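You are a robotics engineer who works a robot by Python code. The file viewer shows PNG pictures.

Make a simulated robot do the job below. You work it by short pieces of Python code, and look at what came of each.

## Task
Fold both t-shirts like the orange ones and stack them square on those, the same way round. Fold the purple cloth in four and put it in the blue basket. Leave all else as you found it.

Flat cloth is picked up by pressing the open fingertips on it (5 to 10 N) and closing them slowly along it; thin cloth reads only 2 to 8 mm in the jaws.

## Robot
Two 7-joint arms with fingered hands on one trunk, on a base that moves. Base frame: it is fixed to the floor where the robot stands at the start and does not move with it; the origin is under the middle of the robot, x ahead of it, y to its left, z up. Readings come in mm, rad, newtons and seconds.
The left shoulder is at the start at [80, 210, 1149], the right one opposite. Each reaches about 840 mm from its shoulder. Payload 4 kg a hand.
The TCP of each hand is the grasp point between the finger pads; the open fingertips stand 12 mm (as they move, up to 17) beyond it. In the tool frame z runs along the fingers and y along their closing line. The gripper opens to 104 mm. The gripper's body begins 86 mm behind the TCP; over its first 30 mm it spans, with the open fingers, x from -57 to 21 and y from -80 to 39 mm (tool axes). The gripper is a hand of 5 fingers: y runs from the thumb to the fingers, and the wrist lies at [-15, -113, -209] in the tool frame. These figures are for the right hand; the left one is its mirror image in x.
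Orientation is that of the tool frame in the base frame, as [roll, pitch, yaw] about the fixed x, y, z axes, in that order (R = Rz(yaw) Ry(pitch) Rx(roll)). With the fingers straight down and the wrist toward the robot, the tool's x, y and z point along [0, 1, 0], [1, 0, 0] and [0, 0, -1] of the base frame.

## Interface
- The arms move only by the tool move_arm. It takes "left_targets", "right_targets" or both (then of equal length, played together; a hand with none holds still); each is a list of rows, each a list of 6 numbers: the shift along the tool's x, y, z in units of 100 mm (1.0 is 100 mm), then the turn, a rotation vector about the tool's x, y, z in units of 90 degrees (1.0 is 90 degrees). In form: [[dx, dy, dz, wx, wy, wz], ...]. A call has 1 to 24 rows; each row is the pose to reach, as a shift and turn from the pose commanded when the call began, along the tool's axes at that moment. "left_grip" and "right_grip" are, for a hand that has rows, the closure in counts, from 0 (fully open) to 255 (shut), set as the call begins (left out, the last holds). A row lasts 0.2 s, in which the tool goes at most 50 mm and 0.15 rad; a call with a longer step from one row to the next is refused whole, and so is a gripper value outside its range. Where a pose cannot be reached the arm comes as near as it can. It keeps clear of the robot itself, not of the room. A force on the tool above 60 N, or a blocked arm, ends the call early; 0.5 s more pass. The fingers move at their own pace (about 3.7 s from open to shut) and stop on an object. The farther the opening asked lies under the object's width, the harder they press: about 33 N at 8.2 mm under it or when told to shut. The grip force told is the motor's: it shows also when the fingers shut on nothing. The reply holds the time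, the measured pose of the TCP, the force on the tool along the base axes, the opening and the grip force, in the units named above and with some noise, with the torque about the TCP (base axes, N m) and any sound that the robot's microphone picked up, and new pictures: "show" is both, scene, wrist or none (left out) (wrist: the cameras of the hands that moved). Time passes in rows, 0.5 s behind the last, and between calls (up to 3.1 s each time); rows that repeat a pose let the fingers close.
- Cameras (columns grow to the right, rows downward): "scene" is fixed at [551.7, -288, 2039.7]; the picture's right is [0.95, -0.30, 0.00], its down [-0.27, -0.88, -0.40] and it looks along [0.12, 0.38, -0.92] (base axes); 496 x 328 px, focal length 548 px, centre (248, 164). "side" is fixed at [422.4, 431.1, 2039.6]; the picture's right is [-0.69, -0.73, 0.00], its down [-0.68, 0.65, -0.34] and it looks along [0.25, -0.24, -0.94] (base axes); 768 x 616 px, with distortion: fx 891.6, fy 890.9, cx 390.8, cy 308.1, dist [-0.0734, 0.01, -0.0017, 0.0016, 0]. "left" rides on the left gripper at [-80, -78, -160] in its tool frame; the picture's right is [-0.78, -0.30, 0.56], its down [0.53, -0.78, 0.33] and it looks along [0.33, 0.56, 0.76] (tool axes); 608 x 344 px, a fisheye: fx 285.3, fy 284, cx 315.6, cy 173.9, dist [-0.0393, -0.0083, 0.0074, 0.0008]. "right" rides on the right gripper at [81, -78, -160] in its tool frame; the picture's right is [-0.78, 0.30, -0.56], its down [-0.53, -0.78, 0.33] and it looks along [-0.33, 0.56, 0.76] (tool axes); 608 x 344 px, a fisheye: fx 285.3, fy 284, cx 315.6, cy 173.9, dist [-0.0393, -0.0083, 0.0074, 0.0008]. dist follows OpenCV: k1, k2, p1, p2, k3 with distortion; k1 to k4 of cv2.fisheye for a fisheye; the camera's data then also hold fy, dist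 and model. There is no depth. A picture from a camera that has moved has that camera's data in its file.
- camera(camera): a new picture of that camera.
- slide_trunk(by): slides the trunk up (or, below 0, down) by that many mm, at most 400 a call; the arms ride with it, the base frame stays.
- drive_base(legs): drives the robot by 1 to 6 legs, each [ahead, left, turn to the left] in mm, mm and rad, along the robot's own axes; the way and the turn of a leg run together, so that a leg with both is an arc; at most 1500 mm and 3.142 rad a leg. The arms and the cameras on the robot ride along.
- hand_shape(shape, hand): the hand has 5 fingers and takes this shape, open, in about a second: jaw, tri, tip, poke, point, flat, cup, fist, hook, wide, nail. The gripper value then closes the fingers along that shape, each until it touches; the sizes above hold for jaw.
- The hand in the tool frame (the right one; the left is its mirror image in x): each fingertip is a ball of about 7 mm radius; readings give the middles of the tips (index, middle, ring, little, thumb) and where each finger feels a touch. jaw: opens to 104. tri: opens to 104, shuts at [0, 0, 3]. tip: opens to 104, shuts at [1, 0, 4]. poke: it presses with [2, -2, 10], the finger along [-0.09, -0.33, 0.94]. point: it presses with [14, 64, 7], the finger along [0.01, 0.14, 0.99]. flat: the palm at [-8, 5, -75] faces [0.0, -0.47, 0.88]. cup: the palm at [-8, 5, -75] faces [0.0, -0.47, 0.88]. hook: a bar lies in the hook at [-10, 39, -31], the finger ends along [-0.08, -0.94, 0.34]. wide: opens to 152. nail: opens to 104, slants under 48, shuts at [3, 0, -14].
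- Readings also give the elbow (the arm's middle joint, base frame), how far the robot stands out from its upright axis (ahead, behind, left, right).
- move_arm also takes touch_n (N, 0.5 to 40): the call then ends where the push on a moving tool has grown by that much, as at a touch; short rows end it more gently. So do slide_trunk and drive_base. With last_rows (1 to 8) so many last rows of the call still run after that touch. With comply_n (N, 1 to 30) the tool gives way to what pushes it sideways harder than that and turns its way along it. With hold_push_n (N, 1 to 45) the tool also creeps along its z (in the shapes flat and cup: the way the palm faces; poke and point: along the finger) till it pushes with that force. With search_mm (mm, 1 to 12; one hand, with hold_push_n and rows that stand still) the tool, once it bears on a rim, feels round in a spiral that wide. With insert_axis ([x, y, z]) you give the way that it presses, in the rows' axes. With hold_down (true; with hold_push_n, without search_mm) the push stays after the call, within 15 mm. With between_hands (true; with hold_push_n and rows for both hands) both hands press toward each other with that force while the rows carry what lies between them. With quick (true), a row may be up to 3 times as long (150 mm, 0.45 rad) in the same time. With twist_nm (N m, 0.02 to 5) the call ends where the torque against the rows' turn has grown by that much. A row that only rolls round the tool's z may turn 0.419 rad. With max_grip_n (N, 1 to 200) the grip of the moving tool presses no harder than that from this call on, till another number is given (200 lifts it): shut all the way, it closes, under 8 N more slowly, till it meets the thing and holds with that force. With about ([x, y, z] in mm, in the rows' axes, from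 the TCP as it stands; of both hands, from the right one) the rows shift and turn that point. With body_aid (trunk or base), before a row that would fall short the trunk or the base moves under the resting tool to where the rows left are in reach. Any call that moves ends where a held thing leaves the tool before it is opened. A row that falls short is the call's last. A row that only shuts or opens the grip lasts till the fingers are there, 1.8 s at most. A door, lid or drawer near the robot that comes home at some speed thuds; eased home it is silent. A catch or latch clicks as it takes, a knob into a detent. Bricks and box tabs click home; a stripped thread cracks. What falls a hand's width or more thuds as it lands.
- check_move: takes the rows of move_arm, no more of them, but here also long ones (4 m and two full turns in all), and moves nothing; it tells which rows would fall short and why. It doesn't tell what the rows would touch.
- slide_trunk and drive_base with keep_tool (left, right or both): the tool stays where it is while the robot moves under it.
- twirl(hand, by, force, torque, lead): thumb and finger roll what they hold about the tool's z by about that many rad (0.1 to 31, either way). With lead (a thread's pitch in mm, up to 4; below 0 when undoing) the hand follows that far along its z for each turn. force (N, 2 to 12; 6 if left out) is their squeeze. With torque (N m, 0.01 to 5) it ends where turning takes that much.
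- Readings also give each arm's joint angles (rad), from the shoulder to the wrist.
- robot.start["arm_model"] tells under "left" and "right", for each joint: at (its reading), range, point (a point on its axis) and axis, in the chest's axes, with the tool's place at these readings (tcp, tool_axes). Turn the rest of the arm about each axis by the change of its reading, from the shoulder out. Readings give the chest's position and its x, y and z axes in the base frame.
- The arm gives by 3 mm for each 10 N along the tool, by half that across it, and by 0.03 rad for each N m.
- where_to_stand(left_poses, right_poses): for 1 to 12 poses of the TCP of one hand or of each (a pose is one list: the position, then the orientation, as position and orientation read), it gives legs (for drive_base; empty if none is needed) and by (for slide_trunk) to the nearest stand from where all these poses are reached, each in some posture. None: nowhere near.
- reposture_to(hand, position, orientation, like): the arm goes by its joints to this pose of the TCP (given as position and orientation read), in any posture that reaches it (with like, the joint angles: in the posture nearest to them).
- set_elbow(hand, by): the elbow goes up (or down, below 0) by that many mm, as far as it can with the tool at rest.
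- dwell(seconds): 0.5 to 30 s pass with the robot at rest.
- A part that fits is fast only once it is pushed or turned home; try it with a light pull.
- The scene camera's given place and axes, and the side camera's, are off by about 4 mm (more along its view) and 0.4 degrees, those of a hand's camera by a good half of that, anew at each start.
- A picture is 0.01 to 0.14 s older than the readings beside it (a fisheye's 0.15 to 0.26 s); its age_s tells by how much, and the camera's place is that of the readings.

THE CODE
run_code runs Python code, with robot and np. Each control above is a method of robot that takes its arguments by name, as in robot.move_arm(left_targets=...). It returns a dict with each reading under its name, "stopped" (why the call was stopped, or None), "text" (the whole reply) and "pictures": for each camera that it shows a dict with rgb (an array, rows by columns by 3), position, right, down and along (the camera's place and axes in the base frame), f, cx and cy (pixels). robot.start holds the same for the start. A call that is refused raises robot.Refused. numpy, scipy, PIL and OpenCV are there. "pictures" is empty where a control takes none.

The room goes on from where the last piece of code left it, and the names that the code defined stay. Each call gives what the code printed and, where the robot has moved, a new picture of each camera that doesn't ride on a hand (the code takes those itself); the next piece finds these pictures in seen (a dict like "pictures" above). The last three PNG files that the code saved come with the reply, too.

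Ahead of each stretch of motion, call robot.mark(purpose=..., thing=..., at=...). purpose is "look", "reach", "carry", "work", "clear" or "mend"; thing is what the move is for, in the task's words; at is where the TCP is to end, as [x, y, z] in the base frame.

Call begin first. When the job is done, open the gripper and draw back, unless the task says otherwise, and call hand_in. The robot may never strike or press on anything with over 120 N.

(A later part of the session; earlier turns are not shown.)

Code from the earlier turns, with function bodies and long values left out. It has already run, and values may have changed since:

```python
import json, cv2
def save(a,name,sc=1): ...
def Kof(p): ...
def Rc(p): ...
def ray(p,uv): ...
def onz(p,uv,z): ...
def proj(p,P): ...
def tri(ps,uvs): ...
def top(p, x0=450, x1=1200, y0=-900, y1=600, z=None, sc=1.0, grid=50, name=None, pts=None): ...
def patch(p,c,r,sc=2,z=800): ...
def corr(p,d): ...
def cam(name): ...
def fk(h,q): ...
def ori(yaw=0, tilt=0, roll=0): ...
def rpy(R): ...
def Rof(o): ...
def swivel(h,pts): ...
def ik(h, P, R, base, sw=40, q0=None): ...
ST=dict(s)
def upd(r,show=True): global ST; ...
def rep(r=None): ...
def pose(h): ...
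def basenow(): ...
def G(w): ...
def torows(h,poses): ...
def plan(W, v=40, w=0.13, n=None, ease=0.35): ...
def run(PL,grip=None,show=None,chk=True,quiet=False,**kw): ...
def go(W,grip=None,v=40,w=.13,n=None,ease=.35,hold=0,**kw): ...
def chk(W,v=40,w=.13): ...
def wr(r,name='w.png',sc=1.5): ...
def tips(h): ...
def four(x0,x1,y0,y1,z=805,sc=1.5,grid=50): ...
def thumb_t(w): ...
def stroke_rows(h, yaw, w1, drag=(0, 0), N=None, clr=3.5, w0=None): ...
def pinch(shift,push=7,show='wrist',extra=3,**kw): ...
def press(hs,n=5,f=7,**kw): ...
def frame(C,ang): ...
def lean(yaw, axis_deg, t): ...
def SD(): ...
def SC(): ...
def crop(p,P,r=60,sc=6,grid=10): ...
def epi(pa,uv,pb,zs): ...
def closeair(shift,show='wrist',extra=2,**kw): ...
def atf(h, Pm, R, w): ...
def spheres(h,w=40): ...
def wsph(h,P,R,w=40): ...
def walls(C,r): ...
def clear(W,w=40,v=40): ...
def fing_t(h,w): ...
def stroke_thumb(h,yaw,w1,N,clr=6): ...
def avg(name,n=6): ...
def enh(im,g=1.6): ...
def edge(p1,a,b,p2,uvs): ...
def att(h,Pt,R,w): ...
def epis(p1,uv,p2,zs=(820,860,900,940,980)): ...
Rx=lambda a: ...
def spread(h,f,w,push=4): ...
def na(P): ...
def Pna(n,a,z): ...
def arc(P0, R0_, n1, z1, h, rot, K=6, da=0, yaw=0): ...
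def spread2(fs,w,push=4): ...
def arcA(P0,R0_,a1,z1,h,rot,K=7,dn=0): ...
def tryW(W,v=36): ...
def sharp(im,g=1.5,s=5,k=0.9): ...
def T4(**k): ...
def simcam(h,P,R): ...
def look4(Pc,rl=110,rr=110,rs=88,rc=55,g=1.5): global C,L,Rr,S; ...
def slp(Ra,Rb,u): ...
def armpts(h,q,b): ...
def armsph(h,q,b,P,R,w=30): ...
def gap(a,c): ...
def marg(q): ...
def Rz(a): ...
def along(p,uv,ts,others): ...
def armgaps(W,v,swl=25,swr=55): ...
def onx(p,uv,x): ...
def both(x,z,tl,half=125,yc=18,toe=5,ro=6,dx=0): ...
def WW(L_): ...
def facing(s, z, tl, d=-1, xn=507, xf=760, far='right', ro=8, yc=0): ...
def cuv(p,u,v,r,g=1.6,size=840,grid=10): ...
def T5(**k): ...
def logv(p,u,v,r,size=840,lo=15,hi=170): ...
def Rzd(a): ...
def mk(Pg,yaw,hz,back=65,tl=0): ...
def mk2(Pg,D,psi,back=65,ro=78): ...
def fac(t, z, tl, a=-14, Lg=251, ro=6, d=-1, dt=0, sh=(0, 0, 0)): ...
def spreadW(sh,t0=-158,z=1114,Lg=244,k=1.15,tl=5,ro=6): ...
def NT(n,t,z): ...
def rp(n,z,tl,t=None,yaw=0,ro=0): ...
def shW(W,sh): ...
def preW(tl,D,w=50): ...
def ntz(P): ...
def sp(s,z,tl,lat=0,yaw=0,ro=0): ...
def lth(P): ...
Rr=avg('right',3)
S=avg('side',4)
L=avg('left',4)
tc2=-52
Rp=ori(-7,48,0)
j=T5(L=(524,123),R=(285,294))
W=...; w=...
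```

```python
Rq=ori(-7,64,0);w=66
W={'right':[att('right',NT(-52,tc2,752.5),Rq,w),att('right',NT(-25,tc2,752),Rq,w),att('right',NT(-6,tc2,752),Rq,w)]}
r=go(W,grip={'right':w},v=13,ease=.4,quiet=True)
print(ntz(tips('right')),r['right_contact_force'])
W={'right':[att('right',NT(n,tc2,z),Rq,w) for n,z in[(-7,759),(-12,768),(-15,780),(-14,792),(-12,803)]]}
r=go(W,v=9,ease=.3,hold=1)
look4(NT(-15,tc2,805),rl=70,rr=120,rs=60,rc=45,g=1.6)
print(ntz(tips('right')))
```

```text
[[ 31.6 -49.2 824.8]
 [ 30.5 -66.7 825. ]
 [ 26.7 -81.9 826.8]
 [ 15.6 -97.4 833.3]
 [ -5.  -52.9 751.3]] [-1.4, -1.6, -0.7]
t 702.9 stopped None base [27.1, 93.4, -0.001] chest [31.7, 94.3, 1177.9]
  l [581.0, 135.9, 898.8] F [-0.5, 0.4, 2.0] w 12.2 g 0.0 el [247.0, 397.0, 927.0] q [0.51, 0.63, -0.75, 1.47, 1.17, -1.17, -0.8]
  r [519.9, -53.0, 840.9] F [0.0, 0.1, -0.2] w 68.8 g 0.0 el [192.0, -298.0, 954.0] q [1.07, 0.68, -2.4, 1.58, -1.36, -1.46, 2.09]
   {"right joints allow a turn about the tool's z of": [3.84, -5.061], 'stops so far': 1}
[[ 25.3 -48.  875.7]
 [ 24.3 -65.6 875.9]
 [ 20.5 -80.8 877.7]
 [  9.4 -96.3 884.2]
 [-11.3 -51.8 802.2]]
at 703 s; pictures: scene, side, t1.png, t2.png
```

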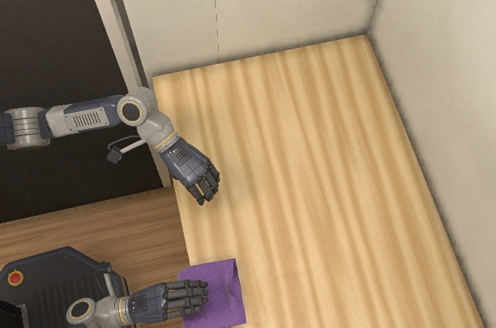

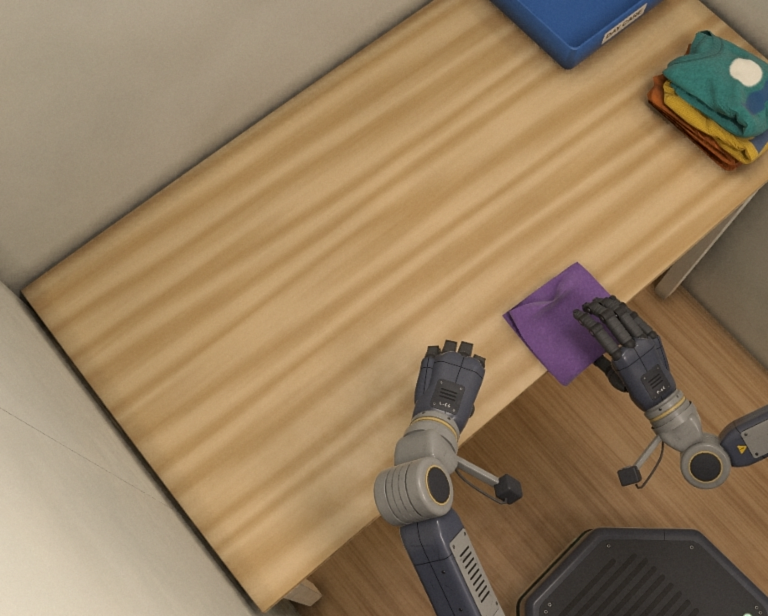

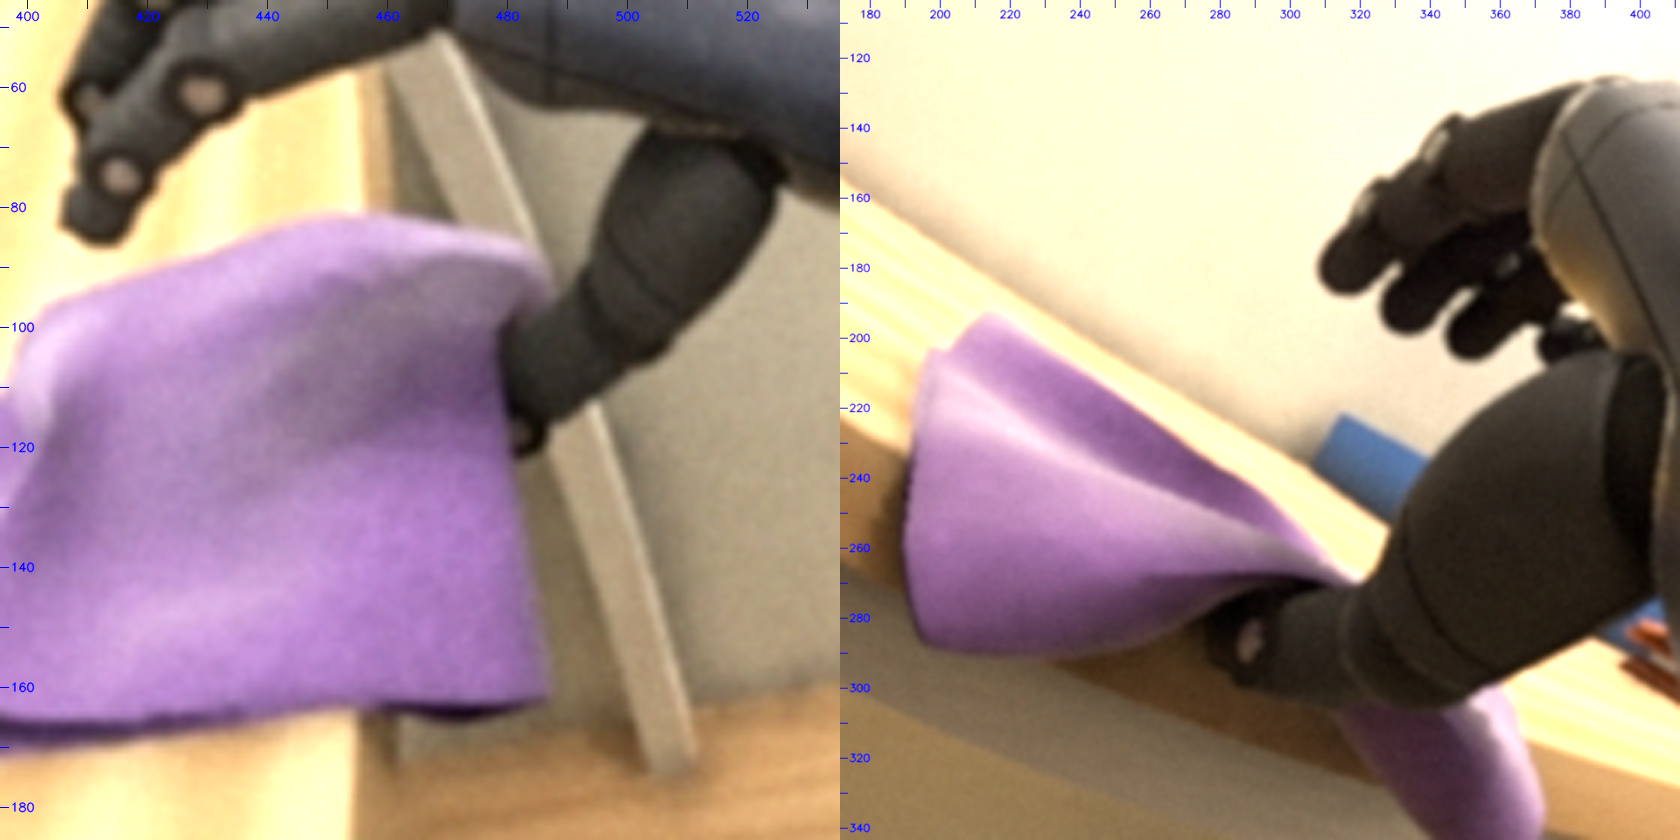

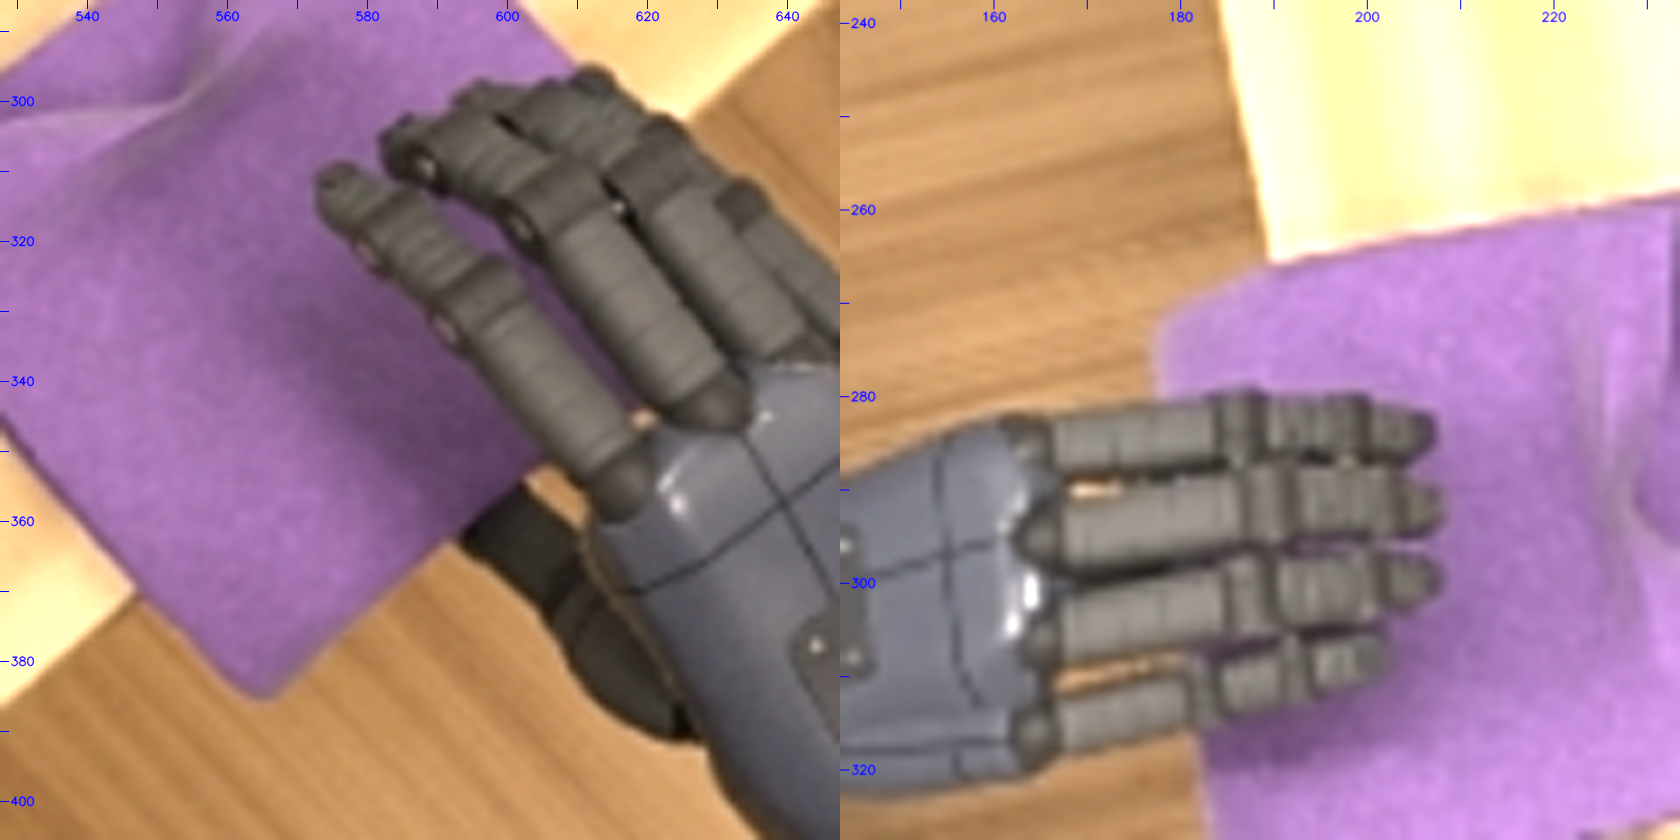

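```python
import inspect
print(pose('right'),pose('left'))
print({k:v for k,v in ST.items()} if isinstance(ST,dict) else ST)
```

```text
(array([519.9, -53. , 840.9]), array([[ 0.123,  0.436,  0.891],
       [ 0.992, -0.055, -0.11 ],
       [ 0.001,  0.898, -0.44 ]])) (array([581. , 135.9, 898.8]), array([[ 0.886,  0.429,  0.175],
       [ 0.464, -0.818, -0.34 ],
       [-0.003,  0.383, -0.924]]))
{'stopped': None, 'text': "time_s: 702.9\nleft_position: [581.0, 135.9, 898.8]\nleft_orientation: [2.749, 0.003, 0.482]\nleft_contact_force: [-0.5, 0.4, 2.0]\nleft_torque: [0.19, 0.08, 0.07]\nleft_gripper_width: 12.2\nleft_grasp_force: 0.0\nleft_shape: jaw\nleft_fingertips: [[-5.5, 12.7, 4.0], [11.0, 12.9, 3.3], [28.8, 14.1, -0.2], [42.7, 15.8, -12.3], [0.1, -13.3, 3.5]]\nleft_joint angles: [0.51, 0.632, -0.749, 1.473, 1.169, -1.169, -0.803]\nleft_elbow: [247.0, 397.0, 927.0]\nright_position: [519.9, -53.0, 840.9]\nright_orientation: [2.026, -0.001, 1.447]\nright_contact_force: [0.0, 0.1, -0.2]\nright_torque: [0.06, -0.22, -0.12]\nright_gripper_width: 68.8\nright_grasp_force: 0.0\nright_shape: jaw\nright_fingertips: [[6.3, 40.5, 3.5], [-11.3, 40.7, 3.6], [-26.7, 41.2, 0.3], [-42.9, 42.6, -11.6], [0.0, -41.5, 3.3]]\nright_joint angles: [1.072, 0.681, -2.405, 1.578, -1.356, -1.457, 2.089]\nright_elbow: [192.0, -298.0, 954.0]\nright joints allow a turn about the tool's z of: [3.84, -5.061]\ntrunk travel left (down, up): [-553.0, 287.0]\nrobot x, y, heading: [27.1, 93.4, -0.001]\nstands out: [610.0, 270.0, 370.0, 460.0]\nchest position: [31.7, 94.3, 1177.9]\nchest axes: [[1.0, -0.0018, -0.0023], [0.0018, 1.0, 0.0002], [0.0023, -0.0002, 1.0]]\nstops so far: 1", 'time_s': 702.9, 'left_position': [581.0, 135.9, 898.8], 'left_orientation': [2.749, 0.003, 0.482], 'left_contact_force':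 [-0.5, 0.4, 2.0], 'left_torque': [0.19, 0.08, 0.07], 'left_gripper_width': 12.2, 'left_grasp_force': 0.0, 'left_shape': 'jaw', 'left_fingertips': [[-5.5, 12.7, 4.0], [11.0, 12.9, 3.3], [28.8, 14.1, -0.2], [42.7, 15.8, -12.3], [0.1, -13.3, 3.5]], 'left_joint angles': [0.51, 0.632, -0.749, 1.473, 1.169, -1.169, -0.803], 'left_elbow': [247.0, 397.0, 927.0], 'right_position': [519.9, -53.0, 840.9], 'right_orientation': [2.026, -0.001, 1.447], 'right_contact_force': [0.0, 0.1, -0.2], 'right_torque': [0.06, -0.22, -0.12], 'right_gripper_width': 68.8, 'right_grasp_force': 0.0, 'right_shape': 'jaw', 'right_fingertips': [[6.3, 40.5, 3.5], [-11.3, 40.7, 3.6], [-26.7, 41.2, 0.3], [-42.9, 42.6, -11.6], [0.0, -41.5, 3.3]], 'right_joint angles': [1.072, 0.681, -2.405, 1.578, -1.356, -1.457, 2.089], 'right_elbow': [192.0, -298.0, 954.0], 'trunk travel left (down, up)': [-553.0, 287.0], 'robot x, y, heading': [27.1, 93.4, -0.001], 'stands out': [610.0, 270.0, 370.0, 460.0], 'chest position': [31.7, 94.3, 1177.9], 'chest axes': [[1.0, -0.0018, -0.0023], [0.0018, 1.0, 0.0002], [0.0023, -0.0002, 1.0]], 'pictures': {}, 'arm_model': {'left': {'at': [1.16256, 0.9074, -1.03062, 2.08078, 0.78051, -1.70693, 0.41103], 'range': [[-1.8675, 1.8675], [-1.15192, 2.16421], [-2.56563, 2.56563], [0.03491, 2.56563], [-2.86234, 2.86234], [-2.00713, 2.00713], [-3.00197, 3.00197]], 'point': [[77.4, 208.3, 70.6], [77.5, 208.4, 0.6], [105.8, 273.5, -54.7], [153.5, 426.6, -191.8], [200.9, 376.3, -122.2], [332.0, 295.2, 11.4], [374.2, 295.3, -44.4]], 'axis': [[-0.0021, -0.0014, 1.0], [0.9178, -0.3971, 0.0014], [-0.3142, -0.724, 0.6141], [0.2637, -0.6879, -0.6762], [-0.6426, 0.3975, -0.655], [-0.3188, -0.9161, -0.2431], [-0.6031, -0.0019, 0.7977]], 'slides': [False, False, False, False, False, False, False], 'tcp':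 [445.8, 280.7, -197.6], 'tool_axes': [[0.0001, 1.0, 0.0024], [1.0, -0.0001, 0.0016], [0.0016, 0.0024, -1.0]]}, 'right': {'at': [-1.14686, 1.27235, 0.93218, 1.90084, -1.0938, -1.69751, -0.46269], 'range': [[-1.8675, 1.8675], [-1.15192, 2.16421], [-2.56563, 2.56563], [0.03491, 2.56563], [-2.86234, 2.86234], [-2.00713, 2.00713], [-3.00197, 3.00197]], 'point': [[77.4, -211.7, 70.0], [77.5, -211.6, 0.0], [113.0, -133.2, -26.3], [179.6, 53.3, -99.0], [227.6, -4.8, -36.3], [356.5, -95.5, 93.3], [398.7, -95.4, 37.4]], 'axis': [[0.0021, 0.0014, -1.0], [0.9115, -0.4113, 0.0014], [0.3938, 0.8716, -0.2919], [0.4478, -0.4593, -0.7671], [0.6317, -0.4446, 0.635], [-0.3565, -0.894, -0.2714], [0.6031, 0.0017, -0.7977]], 'slides': [False, False, False, False, False, False, False], 'tcp': [470.3, -80.0, -115.7], 'tool_axes': [[0.0005, 1.0, 0.0025], [1.0, -0.0005, 0.0016], [0.0016, 0.0025, -1.0]]}}, "left joints allow a turn about the tool's z of": [2.443, -2.443], "right joints allow a turn about the tool's z of": [3.84, -5.061], 'left_mean force': [-0.48, 0.88, 1.83], 'right_mean force': [-0.5, -0.95, 0.02], 'right_touch': [None, None, None, None, [4.3, -25.6, 9.0]], 'stopped in row 8 (right hand)': "the force on the tool changed by as much as was asked; the commanded pose now lies on the row's line, as far along as the tool got", 'right_still pressing with': 5, 'stopped in row 10 (right hand)': "the force on the tool changed by as much as was asked; the commanded pose now lies on the row's line, as far along as the tool got", 'the right forearm leant on something, up to 24 N': '', 'stops so far': 1, 'right hand out of reach, approached as far as the arm can': 'row 1', 'the right forearm leant on something, up to 6 N': ''}
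at 703 s; pictures: none, as the robot has not moved
```

```python
look4(np.array([540,-55,810.]))
S=avg('side',3);C=avg('scene',5)
save(cv2.resize(C['rgb'],None,fx=2.5,fy=2.5,interpolation=cv2.INTER_CUBIC),'t3.png')
```

```text
at 703 s; pictures: t1.png, t2.png, t3.png
```

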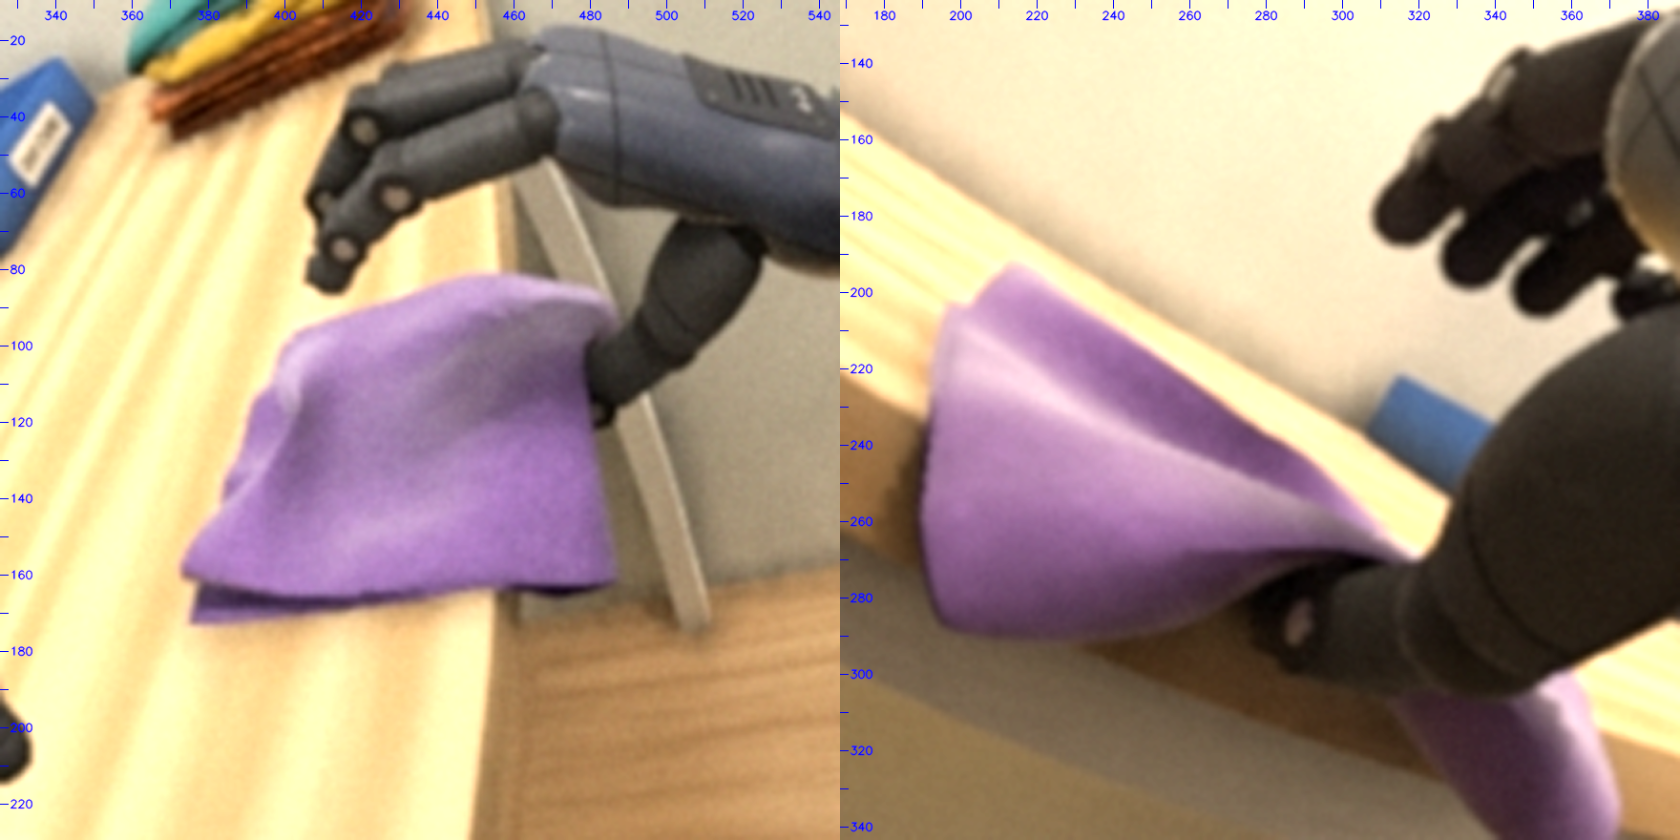

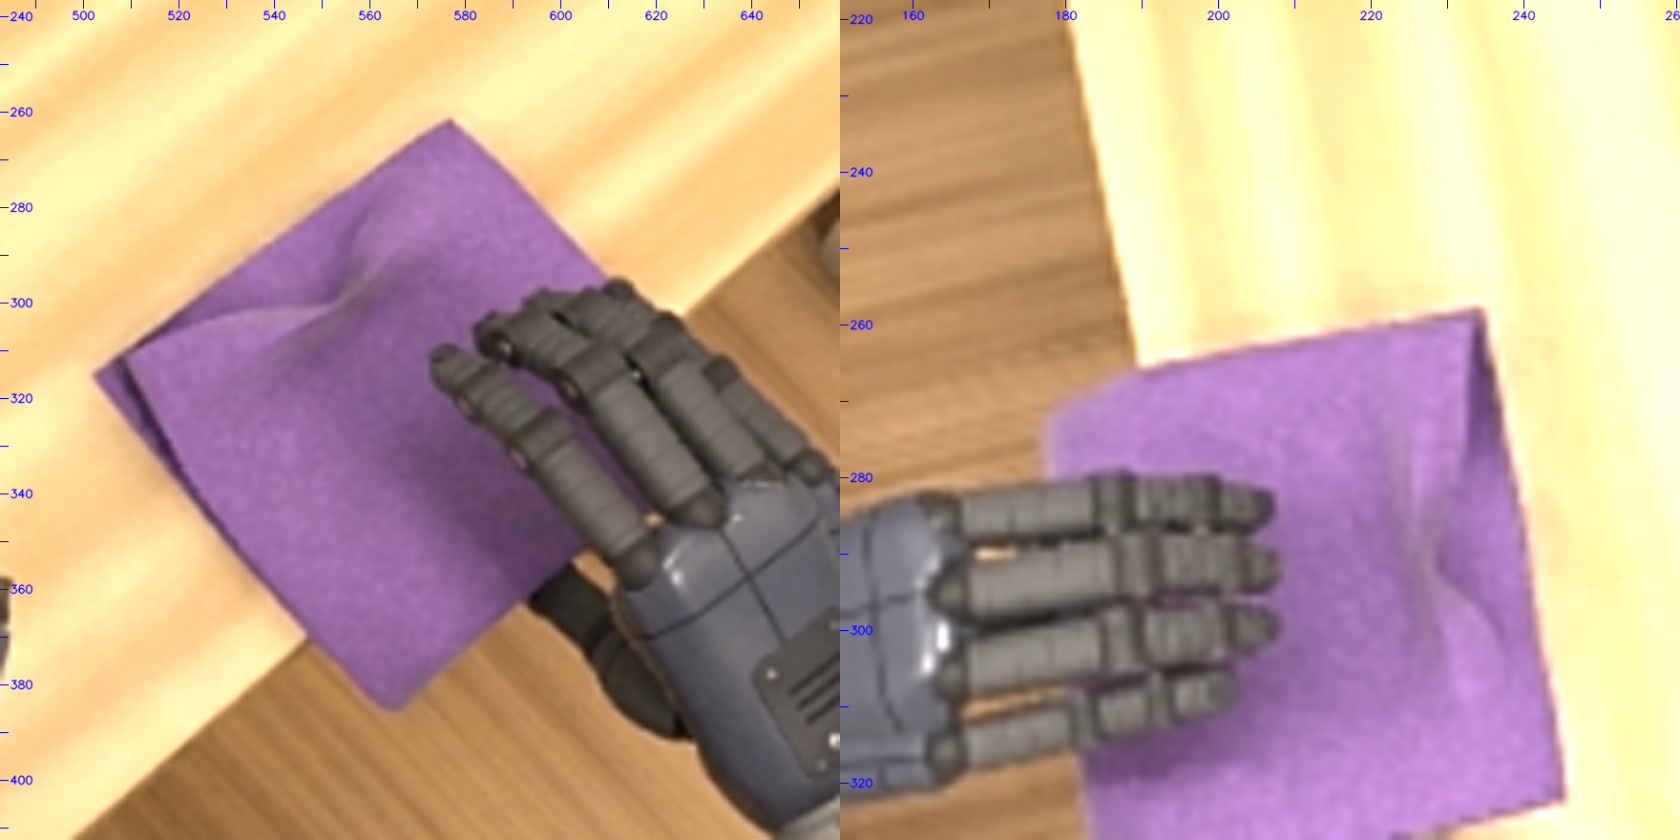

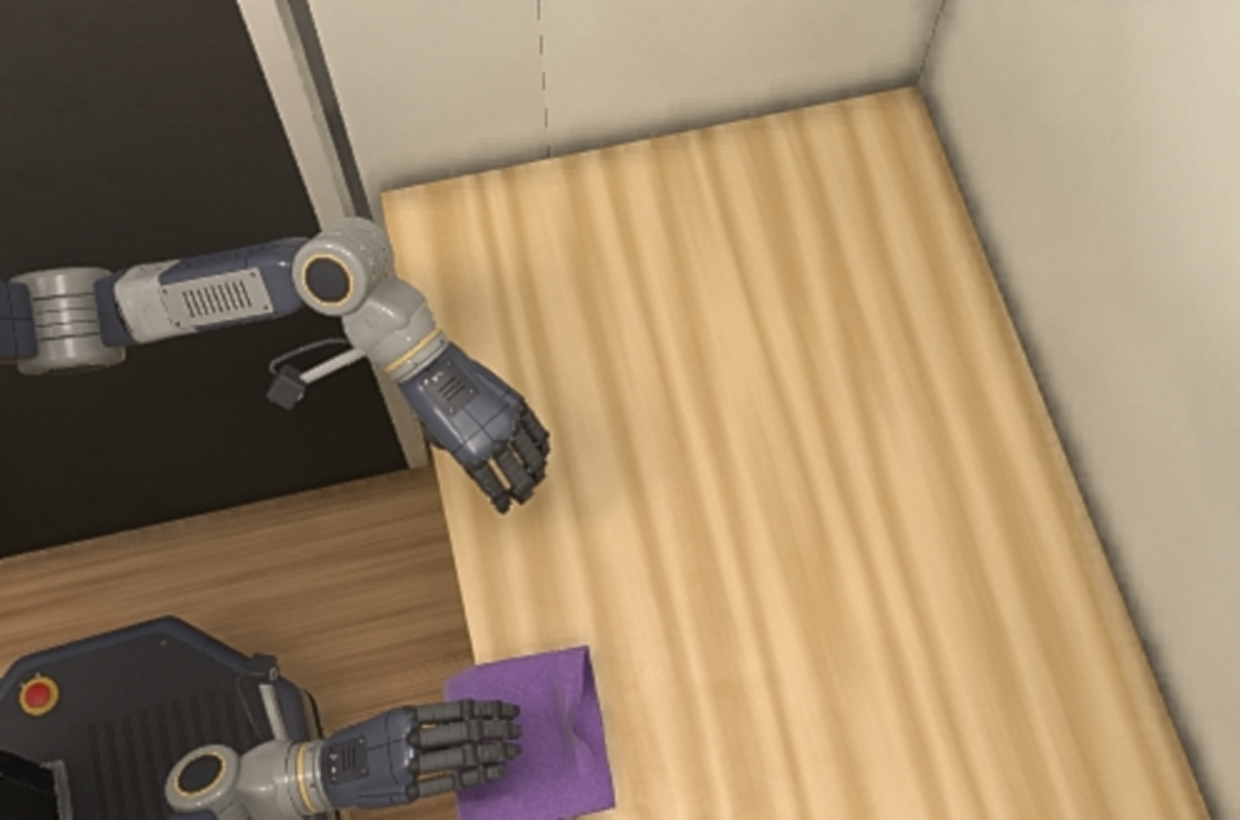

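```python
P,R=pose('right')
robot.mark(purpose='reach',thing='purple cloth',at=(P+R@np.array([0,-34.4,0])).round().tolist())
r=closeair({'right':-1},show=None,max_grip_n=16)
print(tips('right'))
look4(np.array([530,-55,810.]))
```

```text
t 705.9 stopped None base [27.1, 93.4, -0.001] chest [31.3, 94.3, 1178.0]
  l [580.8, 135.9, 898.9] F [-0.6, 0.4, 2.0] w 12.2 g 0.0 el [247.0, 397.0, 927.0] q [0.51, 0.63, -0.75, 1.47, 1.17, -1.17, -0.8]
  r [504.9, -50.9, 810.9] F [0.2, 0.0, 3.4] w 0.0 g 16.1 el [189.0, -288.0, 945.0] q [1.06, 0.63, -2.46, 1.48, -1.39, -1.51, 2.16]
   {"right joints allow a turn about the tool's z of": [4.363, -5.061], 'stops so far': 1}
[[507.936 -43.422 809.448]
 [509.736 -61.49  810.925]
 [502.311 -77.788 810.954]
 [489.894 -92.647 817.811]
 [502.469 -50.391 796.649]]
at 706 s; pictures: scene, side, t1.png, t2.png
```

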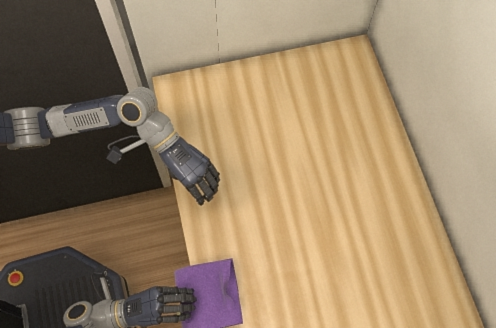

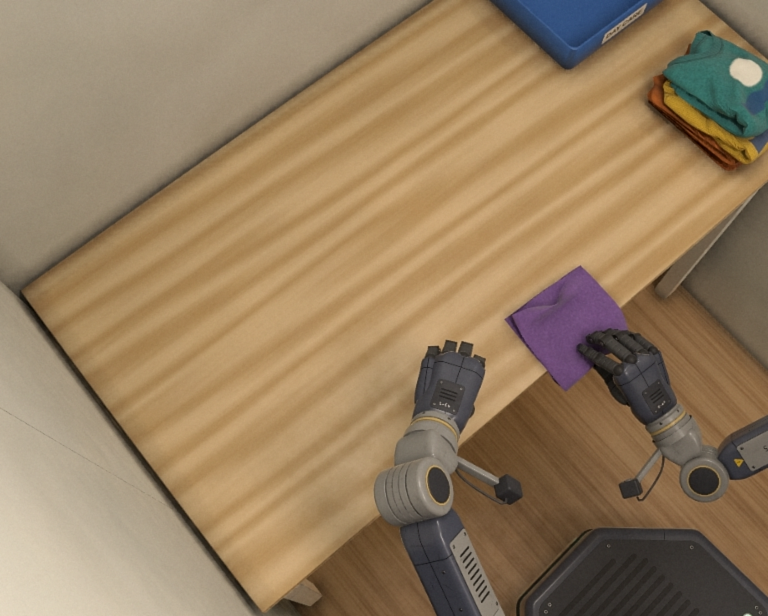

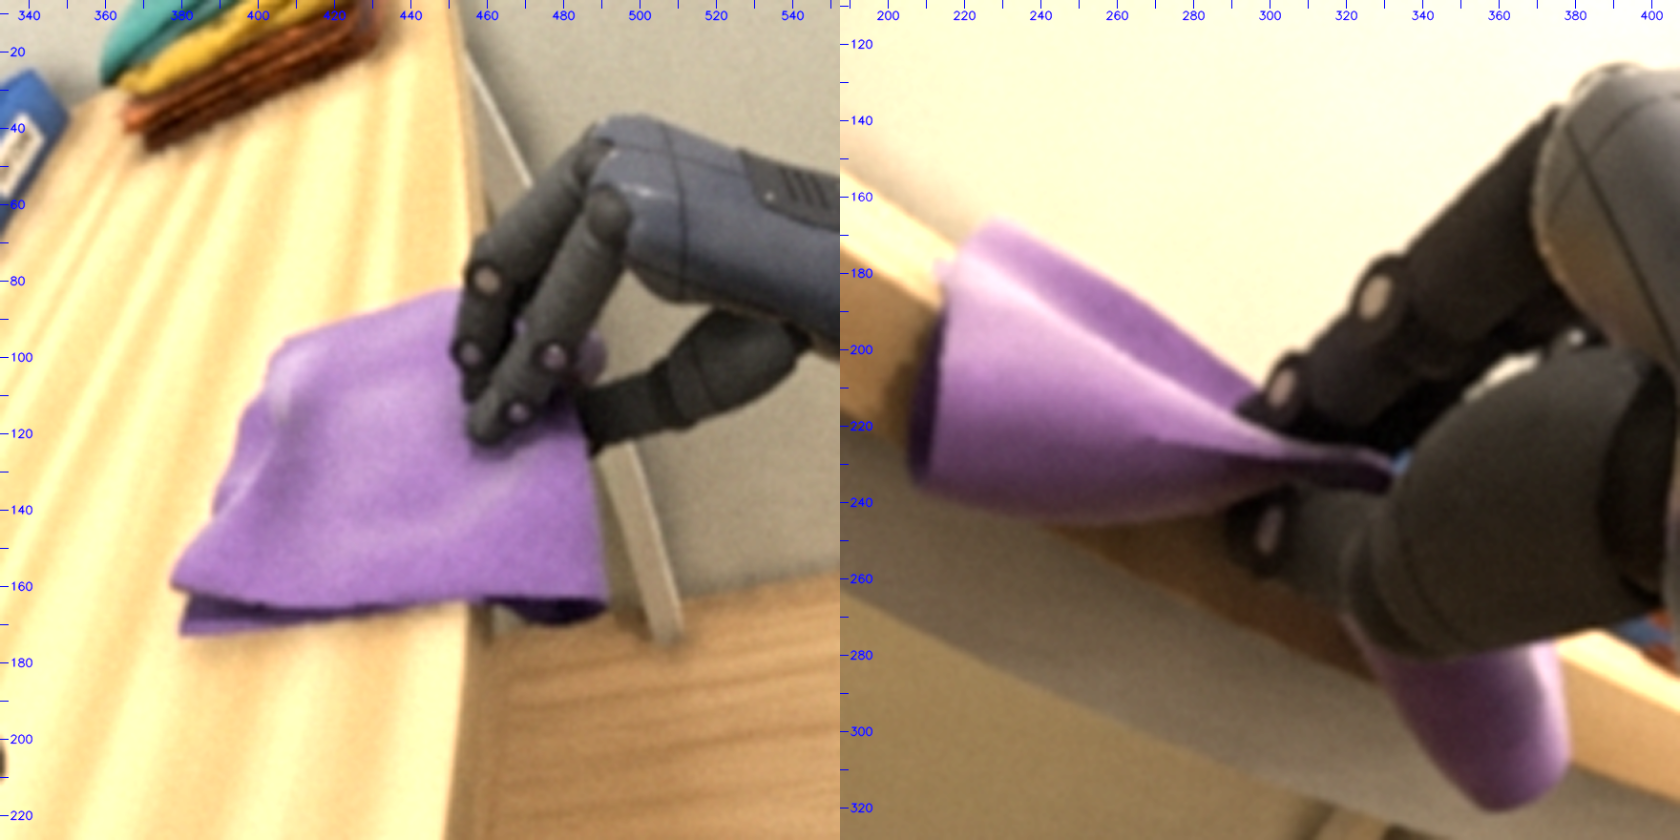

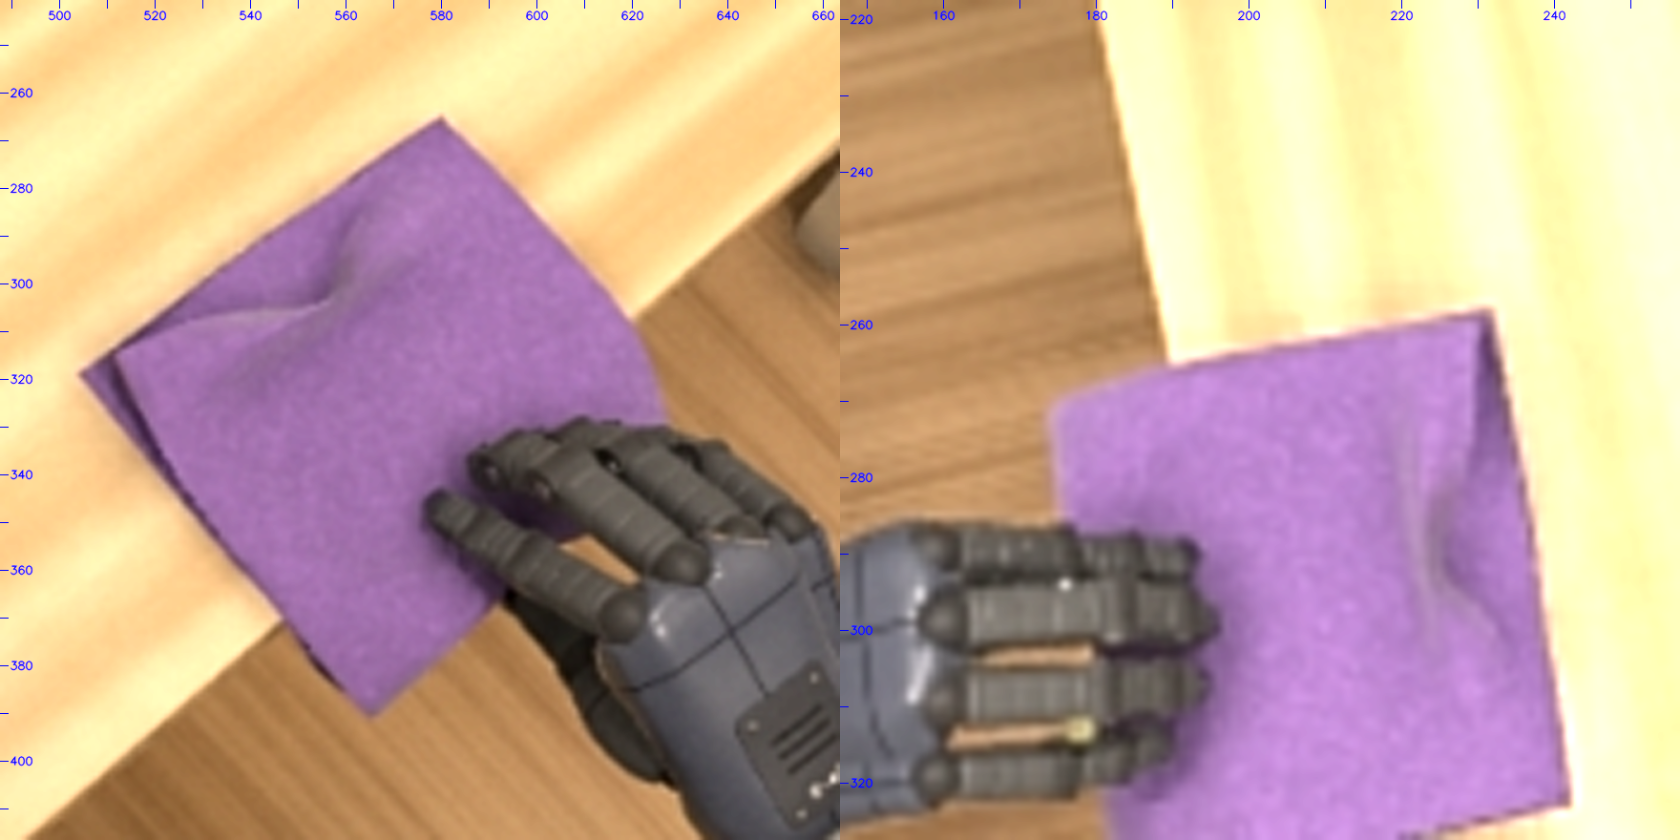

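```python
print(ST.get('right_touch'), r.get('right_touch'))
L=avg('left',4);S=avg('side',4)
save(cv2.resize(enh(L['rgb'],1.2),None,fx=2.6,fy=2.6,interpolation=cv2.INTER_CUBIC),'t1.png')
a=cuv(S,580,50,110,1.6);print(np.array(a).shape)
save(a,'t2.png')
```

```text
[None, None, None, None, [4.3, -25.6, 9.0]] None
(840, 840, 3)
at 706 s; pictures: t1.png, t2.png
```

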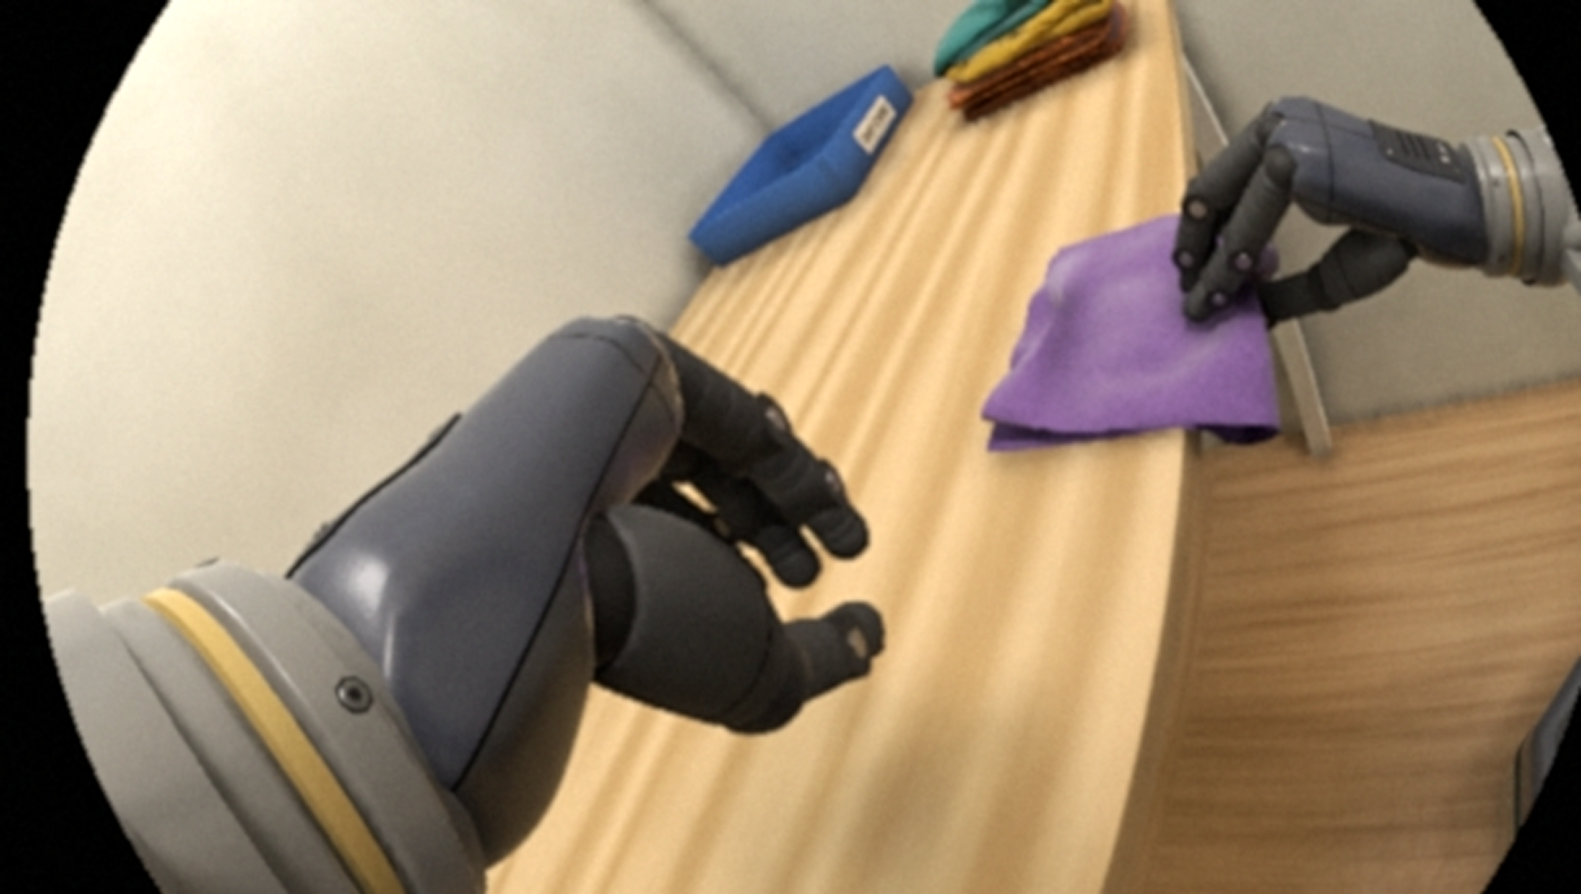

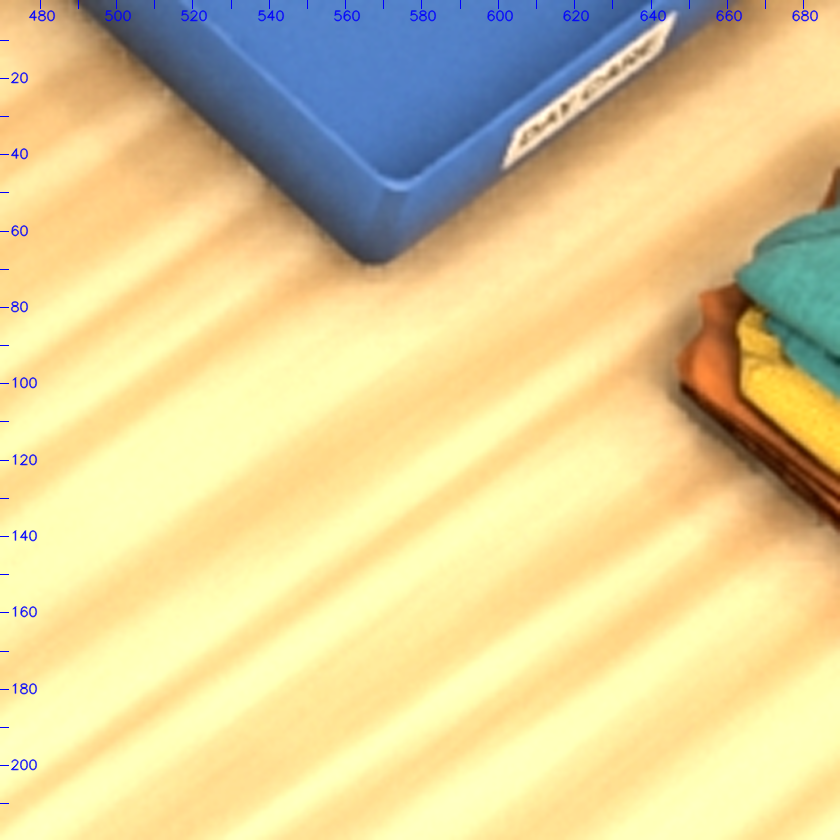

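```python
L=avg('left',8)
save(cuv(L,308,62,55,1.9,size=1100),'t1.png')
Rr=avg('right',4)
save(cv2.resize(enh(Rr['rgb'],1.2),None,fx=2,fy=2,interpolation=cv2.INTER_CUBIC),'t2.png')
print(onz(S,[(567,69)],800), onz(S,[(573,49)],865), onz(S,[(491,0),(661,0)],800), onz(S,[(517,0),(640,0)],865))
```

```text
[[ 846.32  -385.243  800.   ]] [[ 842.785 -377.411  865.   ]] [[1029.657 -394.935  800.   ]
 [ 830.224 -609.121  800.   ]] [[ 968.915 -382.337  865.   ]
 [ 832.236 -529.172  865.   ]]
at 706 s; pictures: t1.png, t2.png
```

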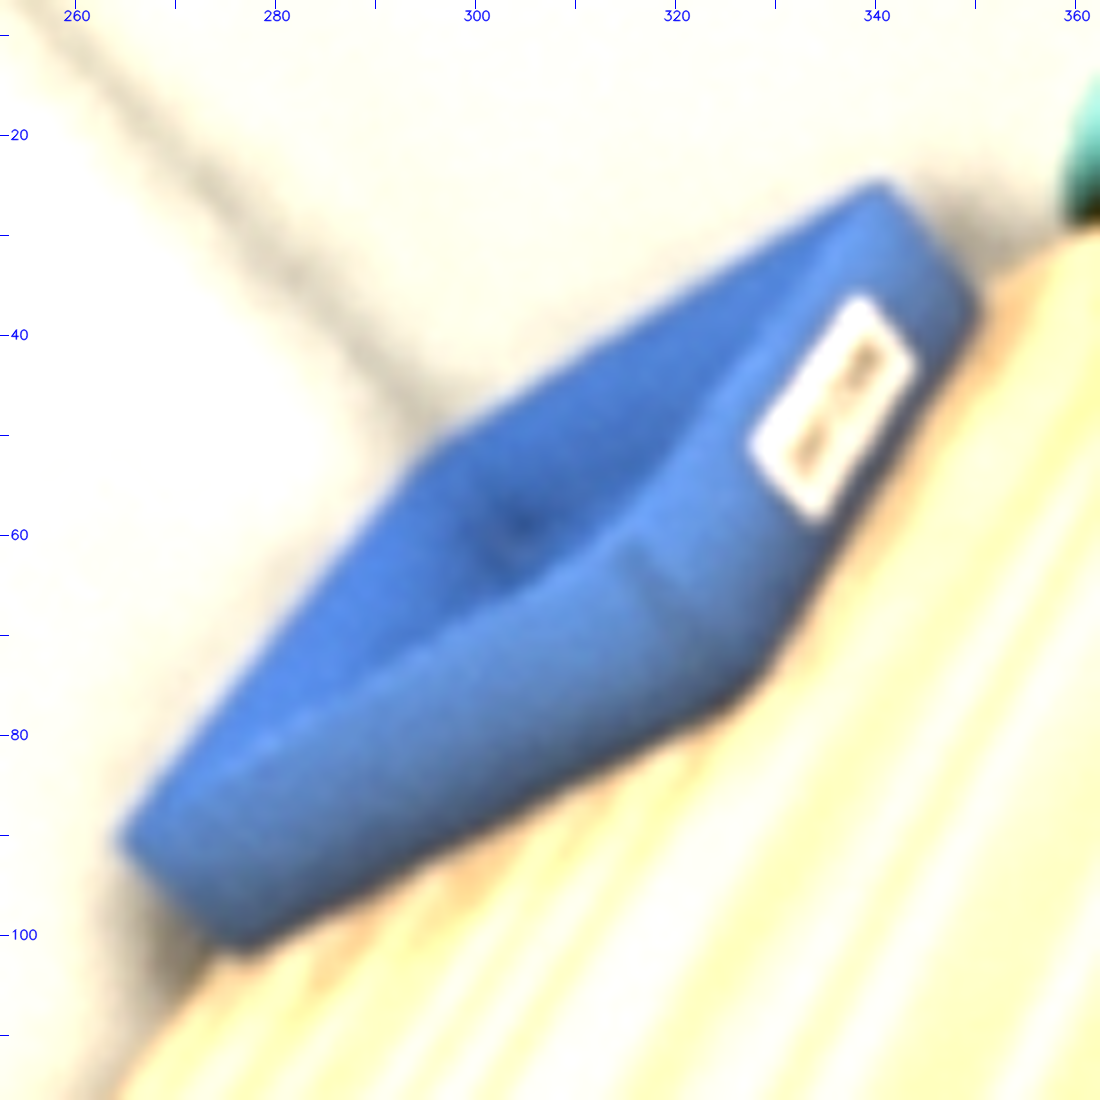

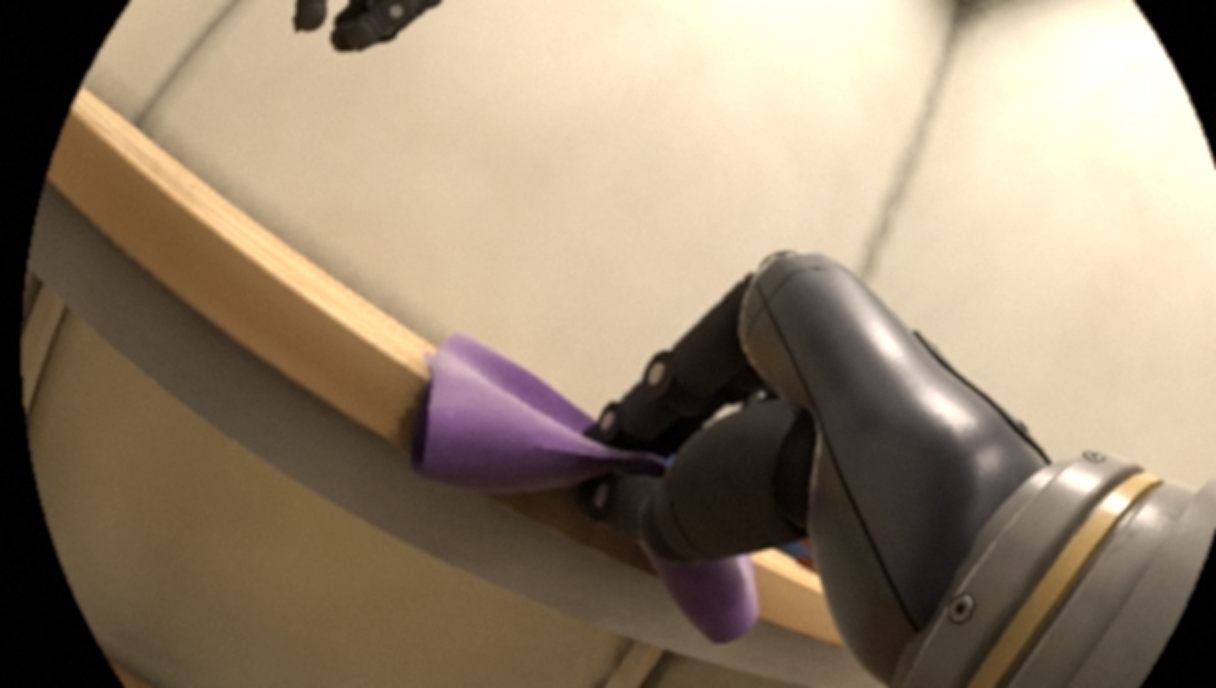

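```python
X=T5(L=(315.5,60),S=(573,49))
X=T5(L=(327,76.5),S=(567,69))
T5(L=(327.3,51),S=(604.5,34));T5(L=(334,58.5),S=(601.5,43));T5(L=(338.3,36),S=(646.5,3));T5(L=(344,43),S=(643.5,12))
for z in(858,865,872): print(z,onz(L,[(264.3,90),(315.5,60),(340.5,24.3),(295.5,51)],z).round(0).tolist())
print(onz(L,[(276.5,102),(327,76.5),(350.5,38)],800).round(0).tolist())
print(L['position'])
```

```text
{'L': (315.5, 60), 'S': (573, 49)} [ 843. -383.  859.] [2.7 2.7] to right grip 477.0 {'R': [360.0, 231.0], 'C': [397.0, 403.0]}
{'L': (327, 76.5), 'S': (567, 69)} [ 845. -382.  805.] [0.3 0.3] to right grip 474.0 {'R': [348.0, 250.0], 'C': [391.0, 401.0]}
{'L': (327.3, 51), 'S': (604.5, 34)} [ 834. -449.  847.] [0. 0.] to right grip 517.0 {'R': [377.0, 246.0], 'C': [404.0, 439.0]}
{'L': (334, 58.5), 'S': (601.5, 43)} [ 836. -454.  817.] [0. 0.] to right grip 521.0 {'R': [371.0, 257.0], 'C': [402.0, 440.0]}
{'L': (338.3, 36), 'S': (646.5, 3)} [ 827. -548.  846.] [0.1 0.1] to right grip 594.0 {'R': [400.0, 261.0], 'C': [422.0, 496.0]}
{'L': (344, 43), 'S': (643.5, 12)} [ 830. -554.  816.] [0.6 0.6] to right grip 599.0 {'R': [395.0, 271.0], 'C': [420.0, 496.0]}
858 [[1076.0, -413.0, 858.0], [843.0, -389.0, 858.0], [835.0, -633.0, 858.0], [1062.0, -662.0, 858.0]]
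865 [[1049.0, -385.0, 865.0], [826.0, -362.0, 865.0], [818.0, -596.0, 865.0], [1035.0, -623.0, 865.0]]
872 [[1021.0, -358.0, 872.0], [808.0, -336.0, 872.0], [801.0, -558.0, 872.0], [1008.0, -585.0, 872.0]]
[[1080.0, -418.0, 800.0], [854.0, -395.0, 800.0], [838.0, -633.0, 800.0]]
[ 447.   216.1 1017.6]
at 706 s; pictures: none, as the robot has not moved
```

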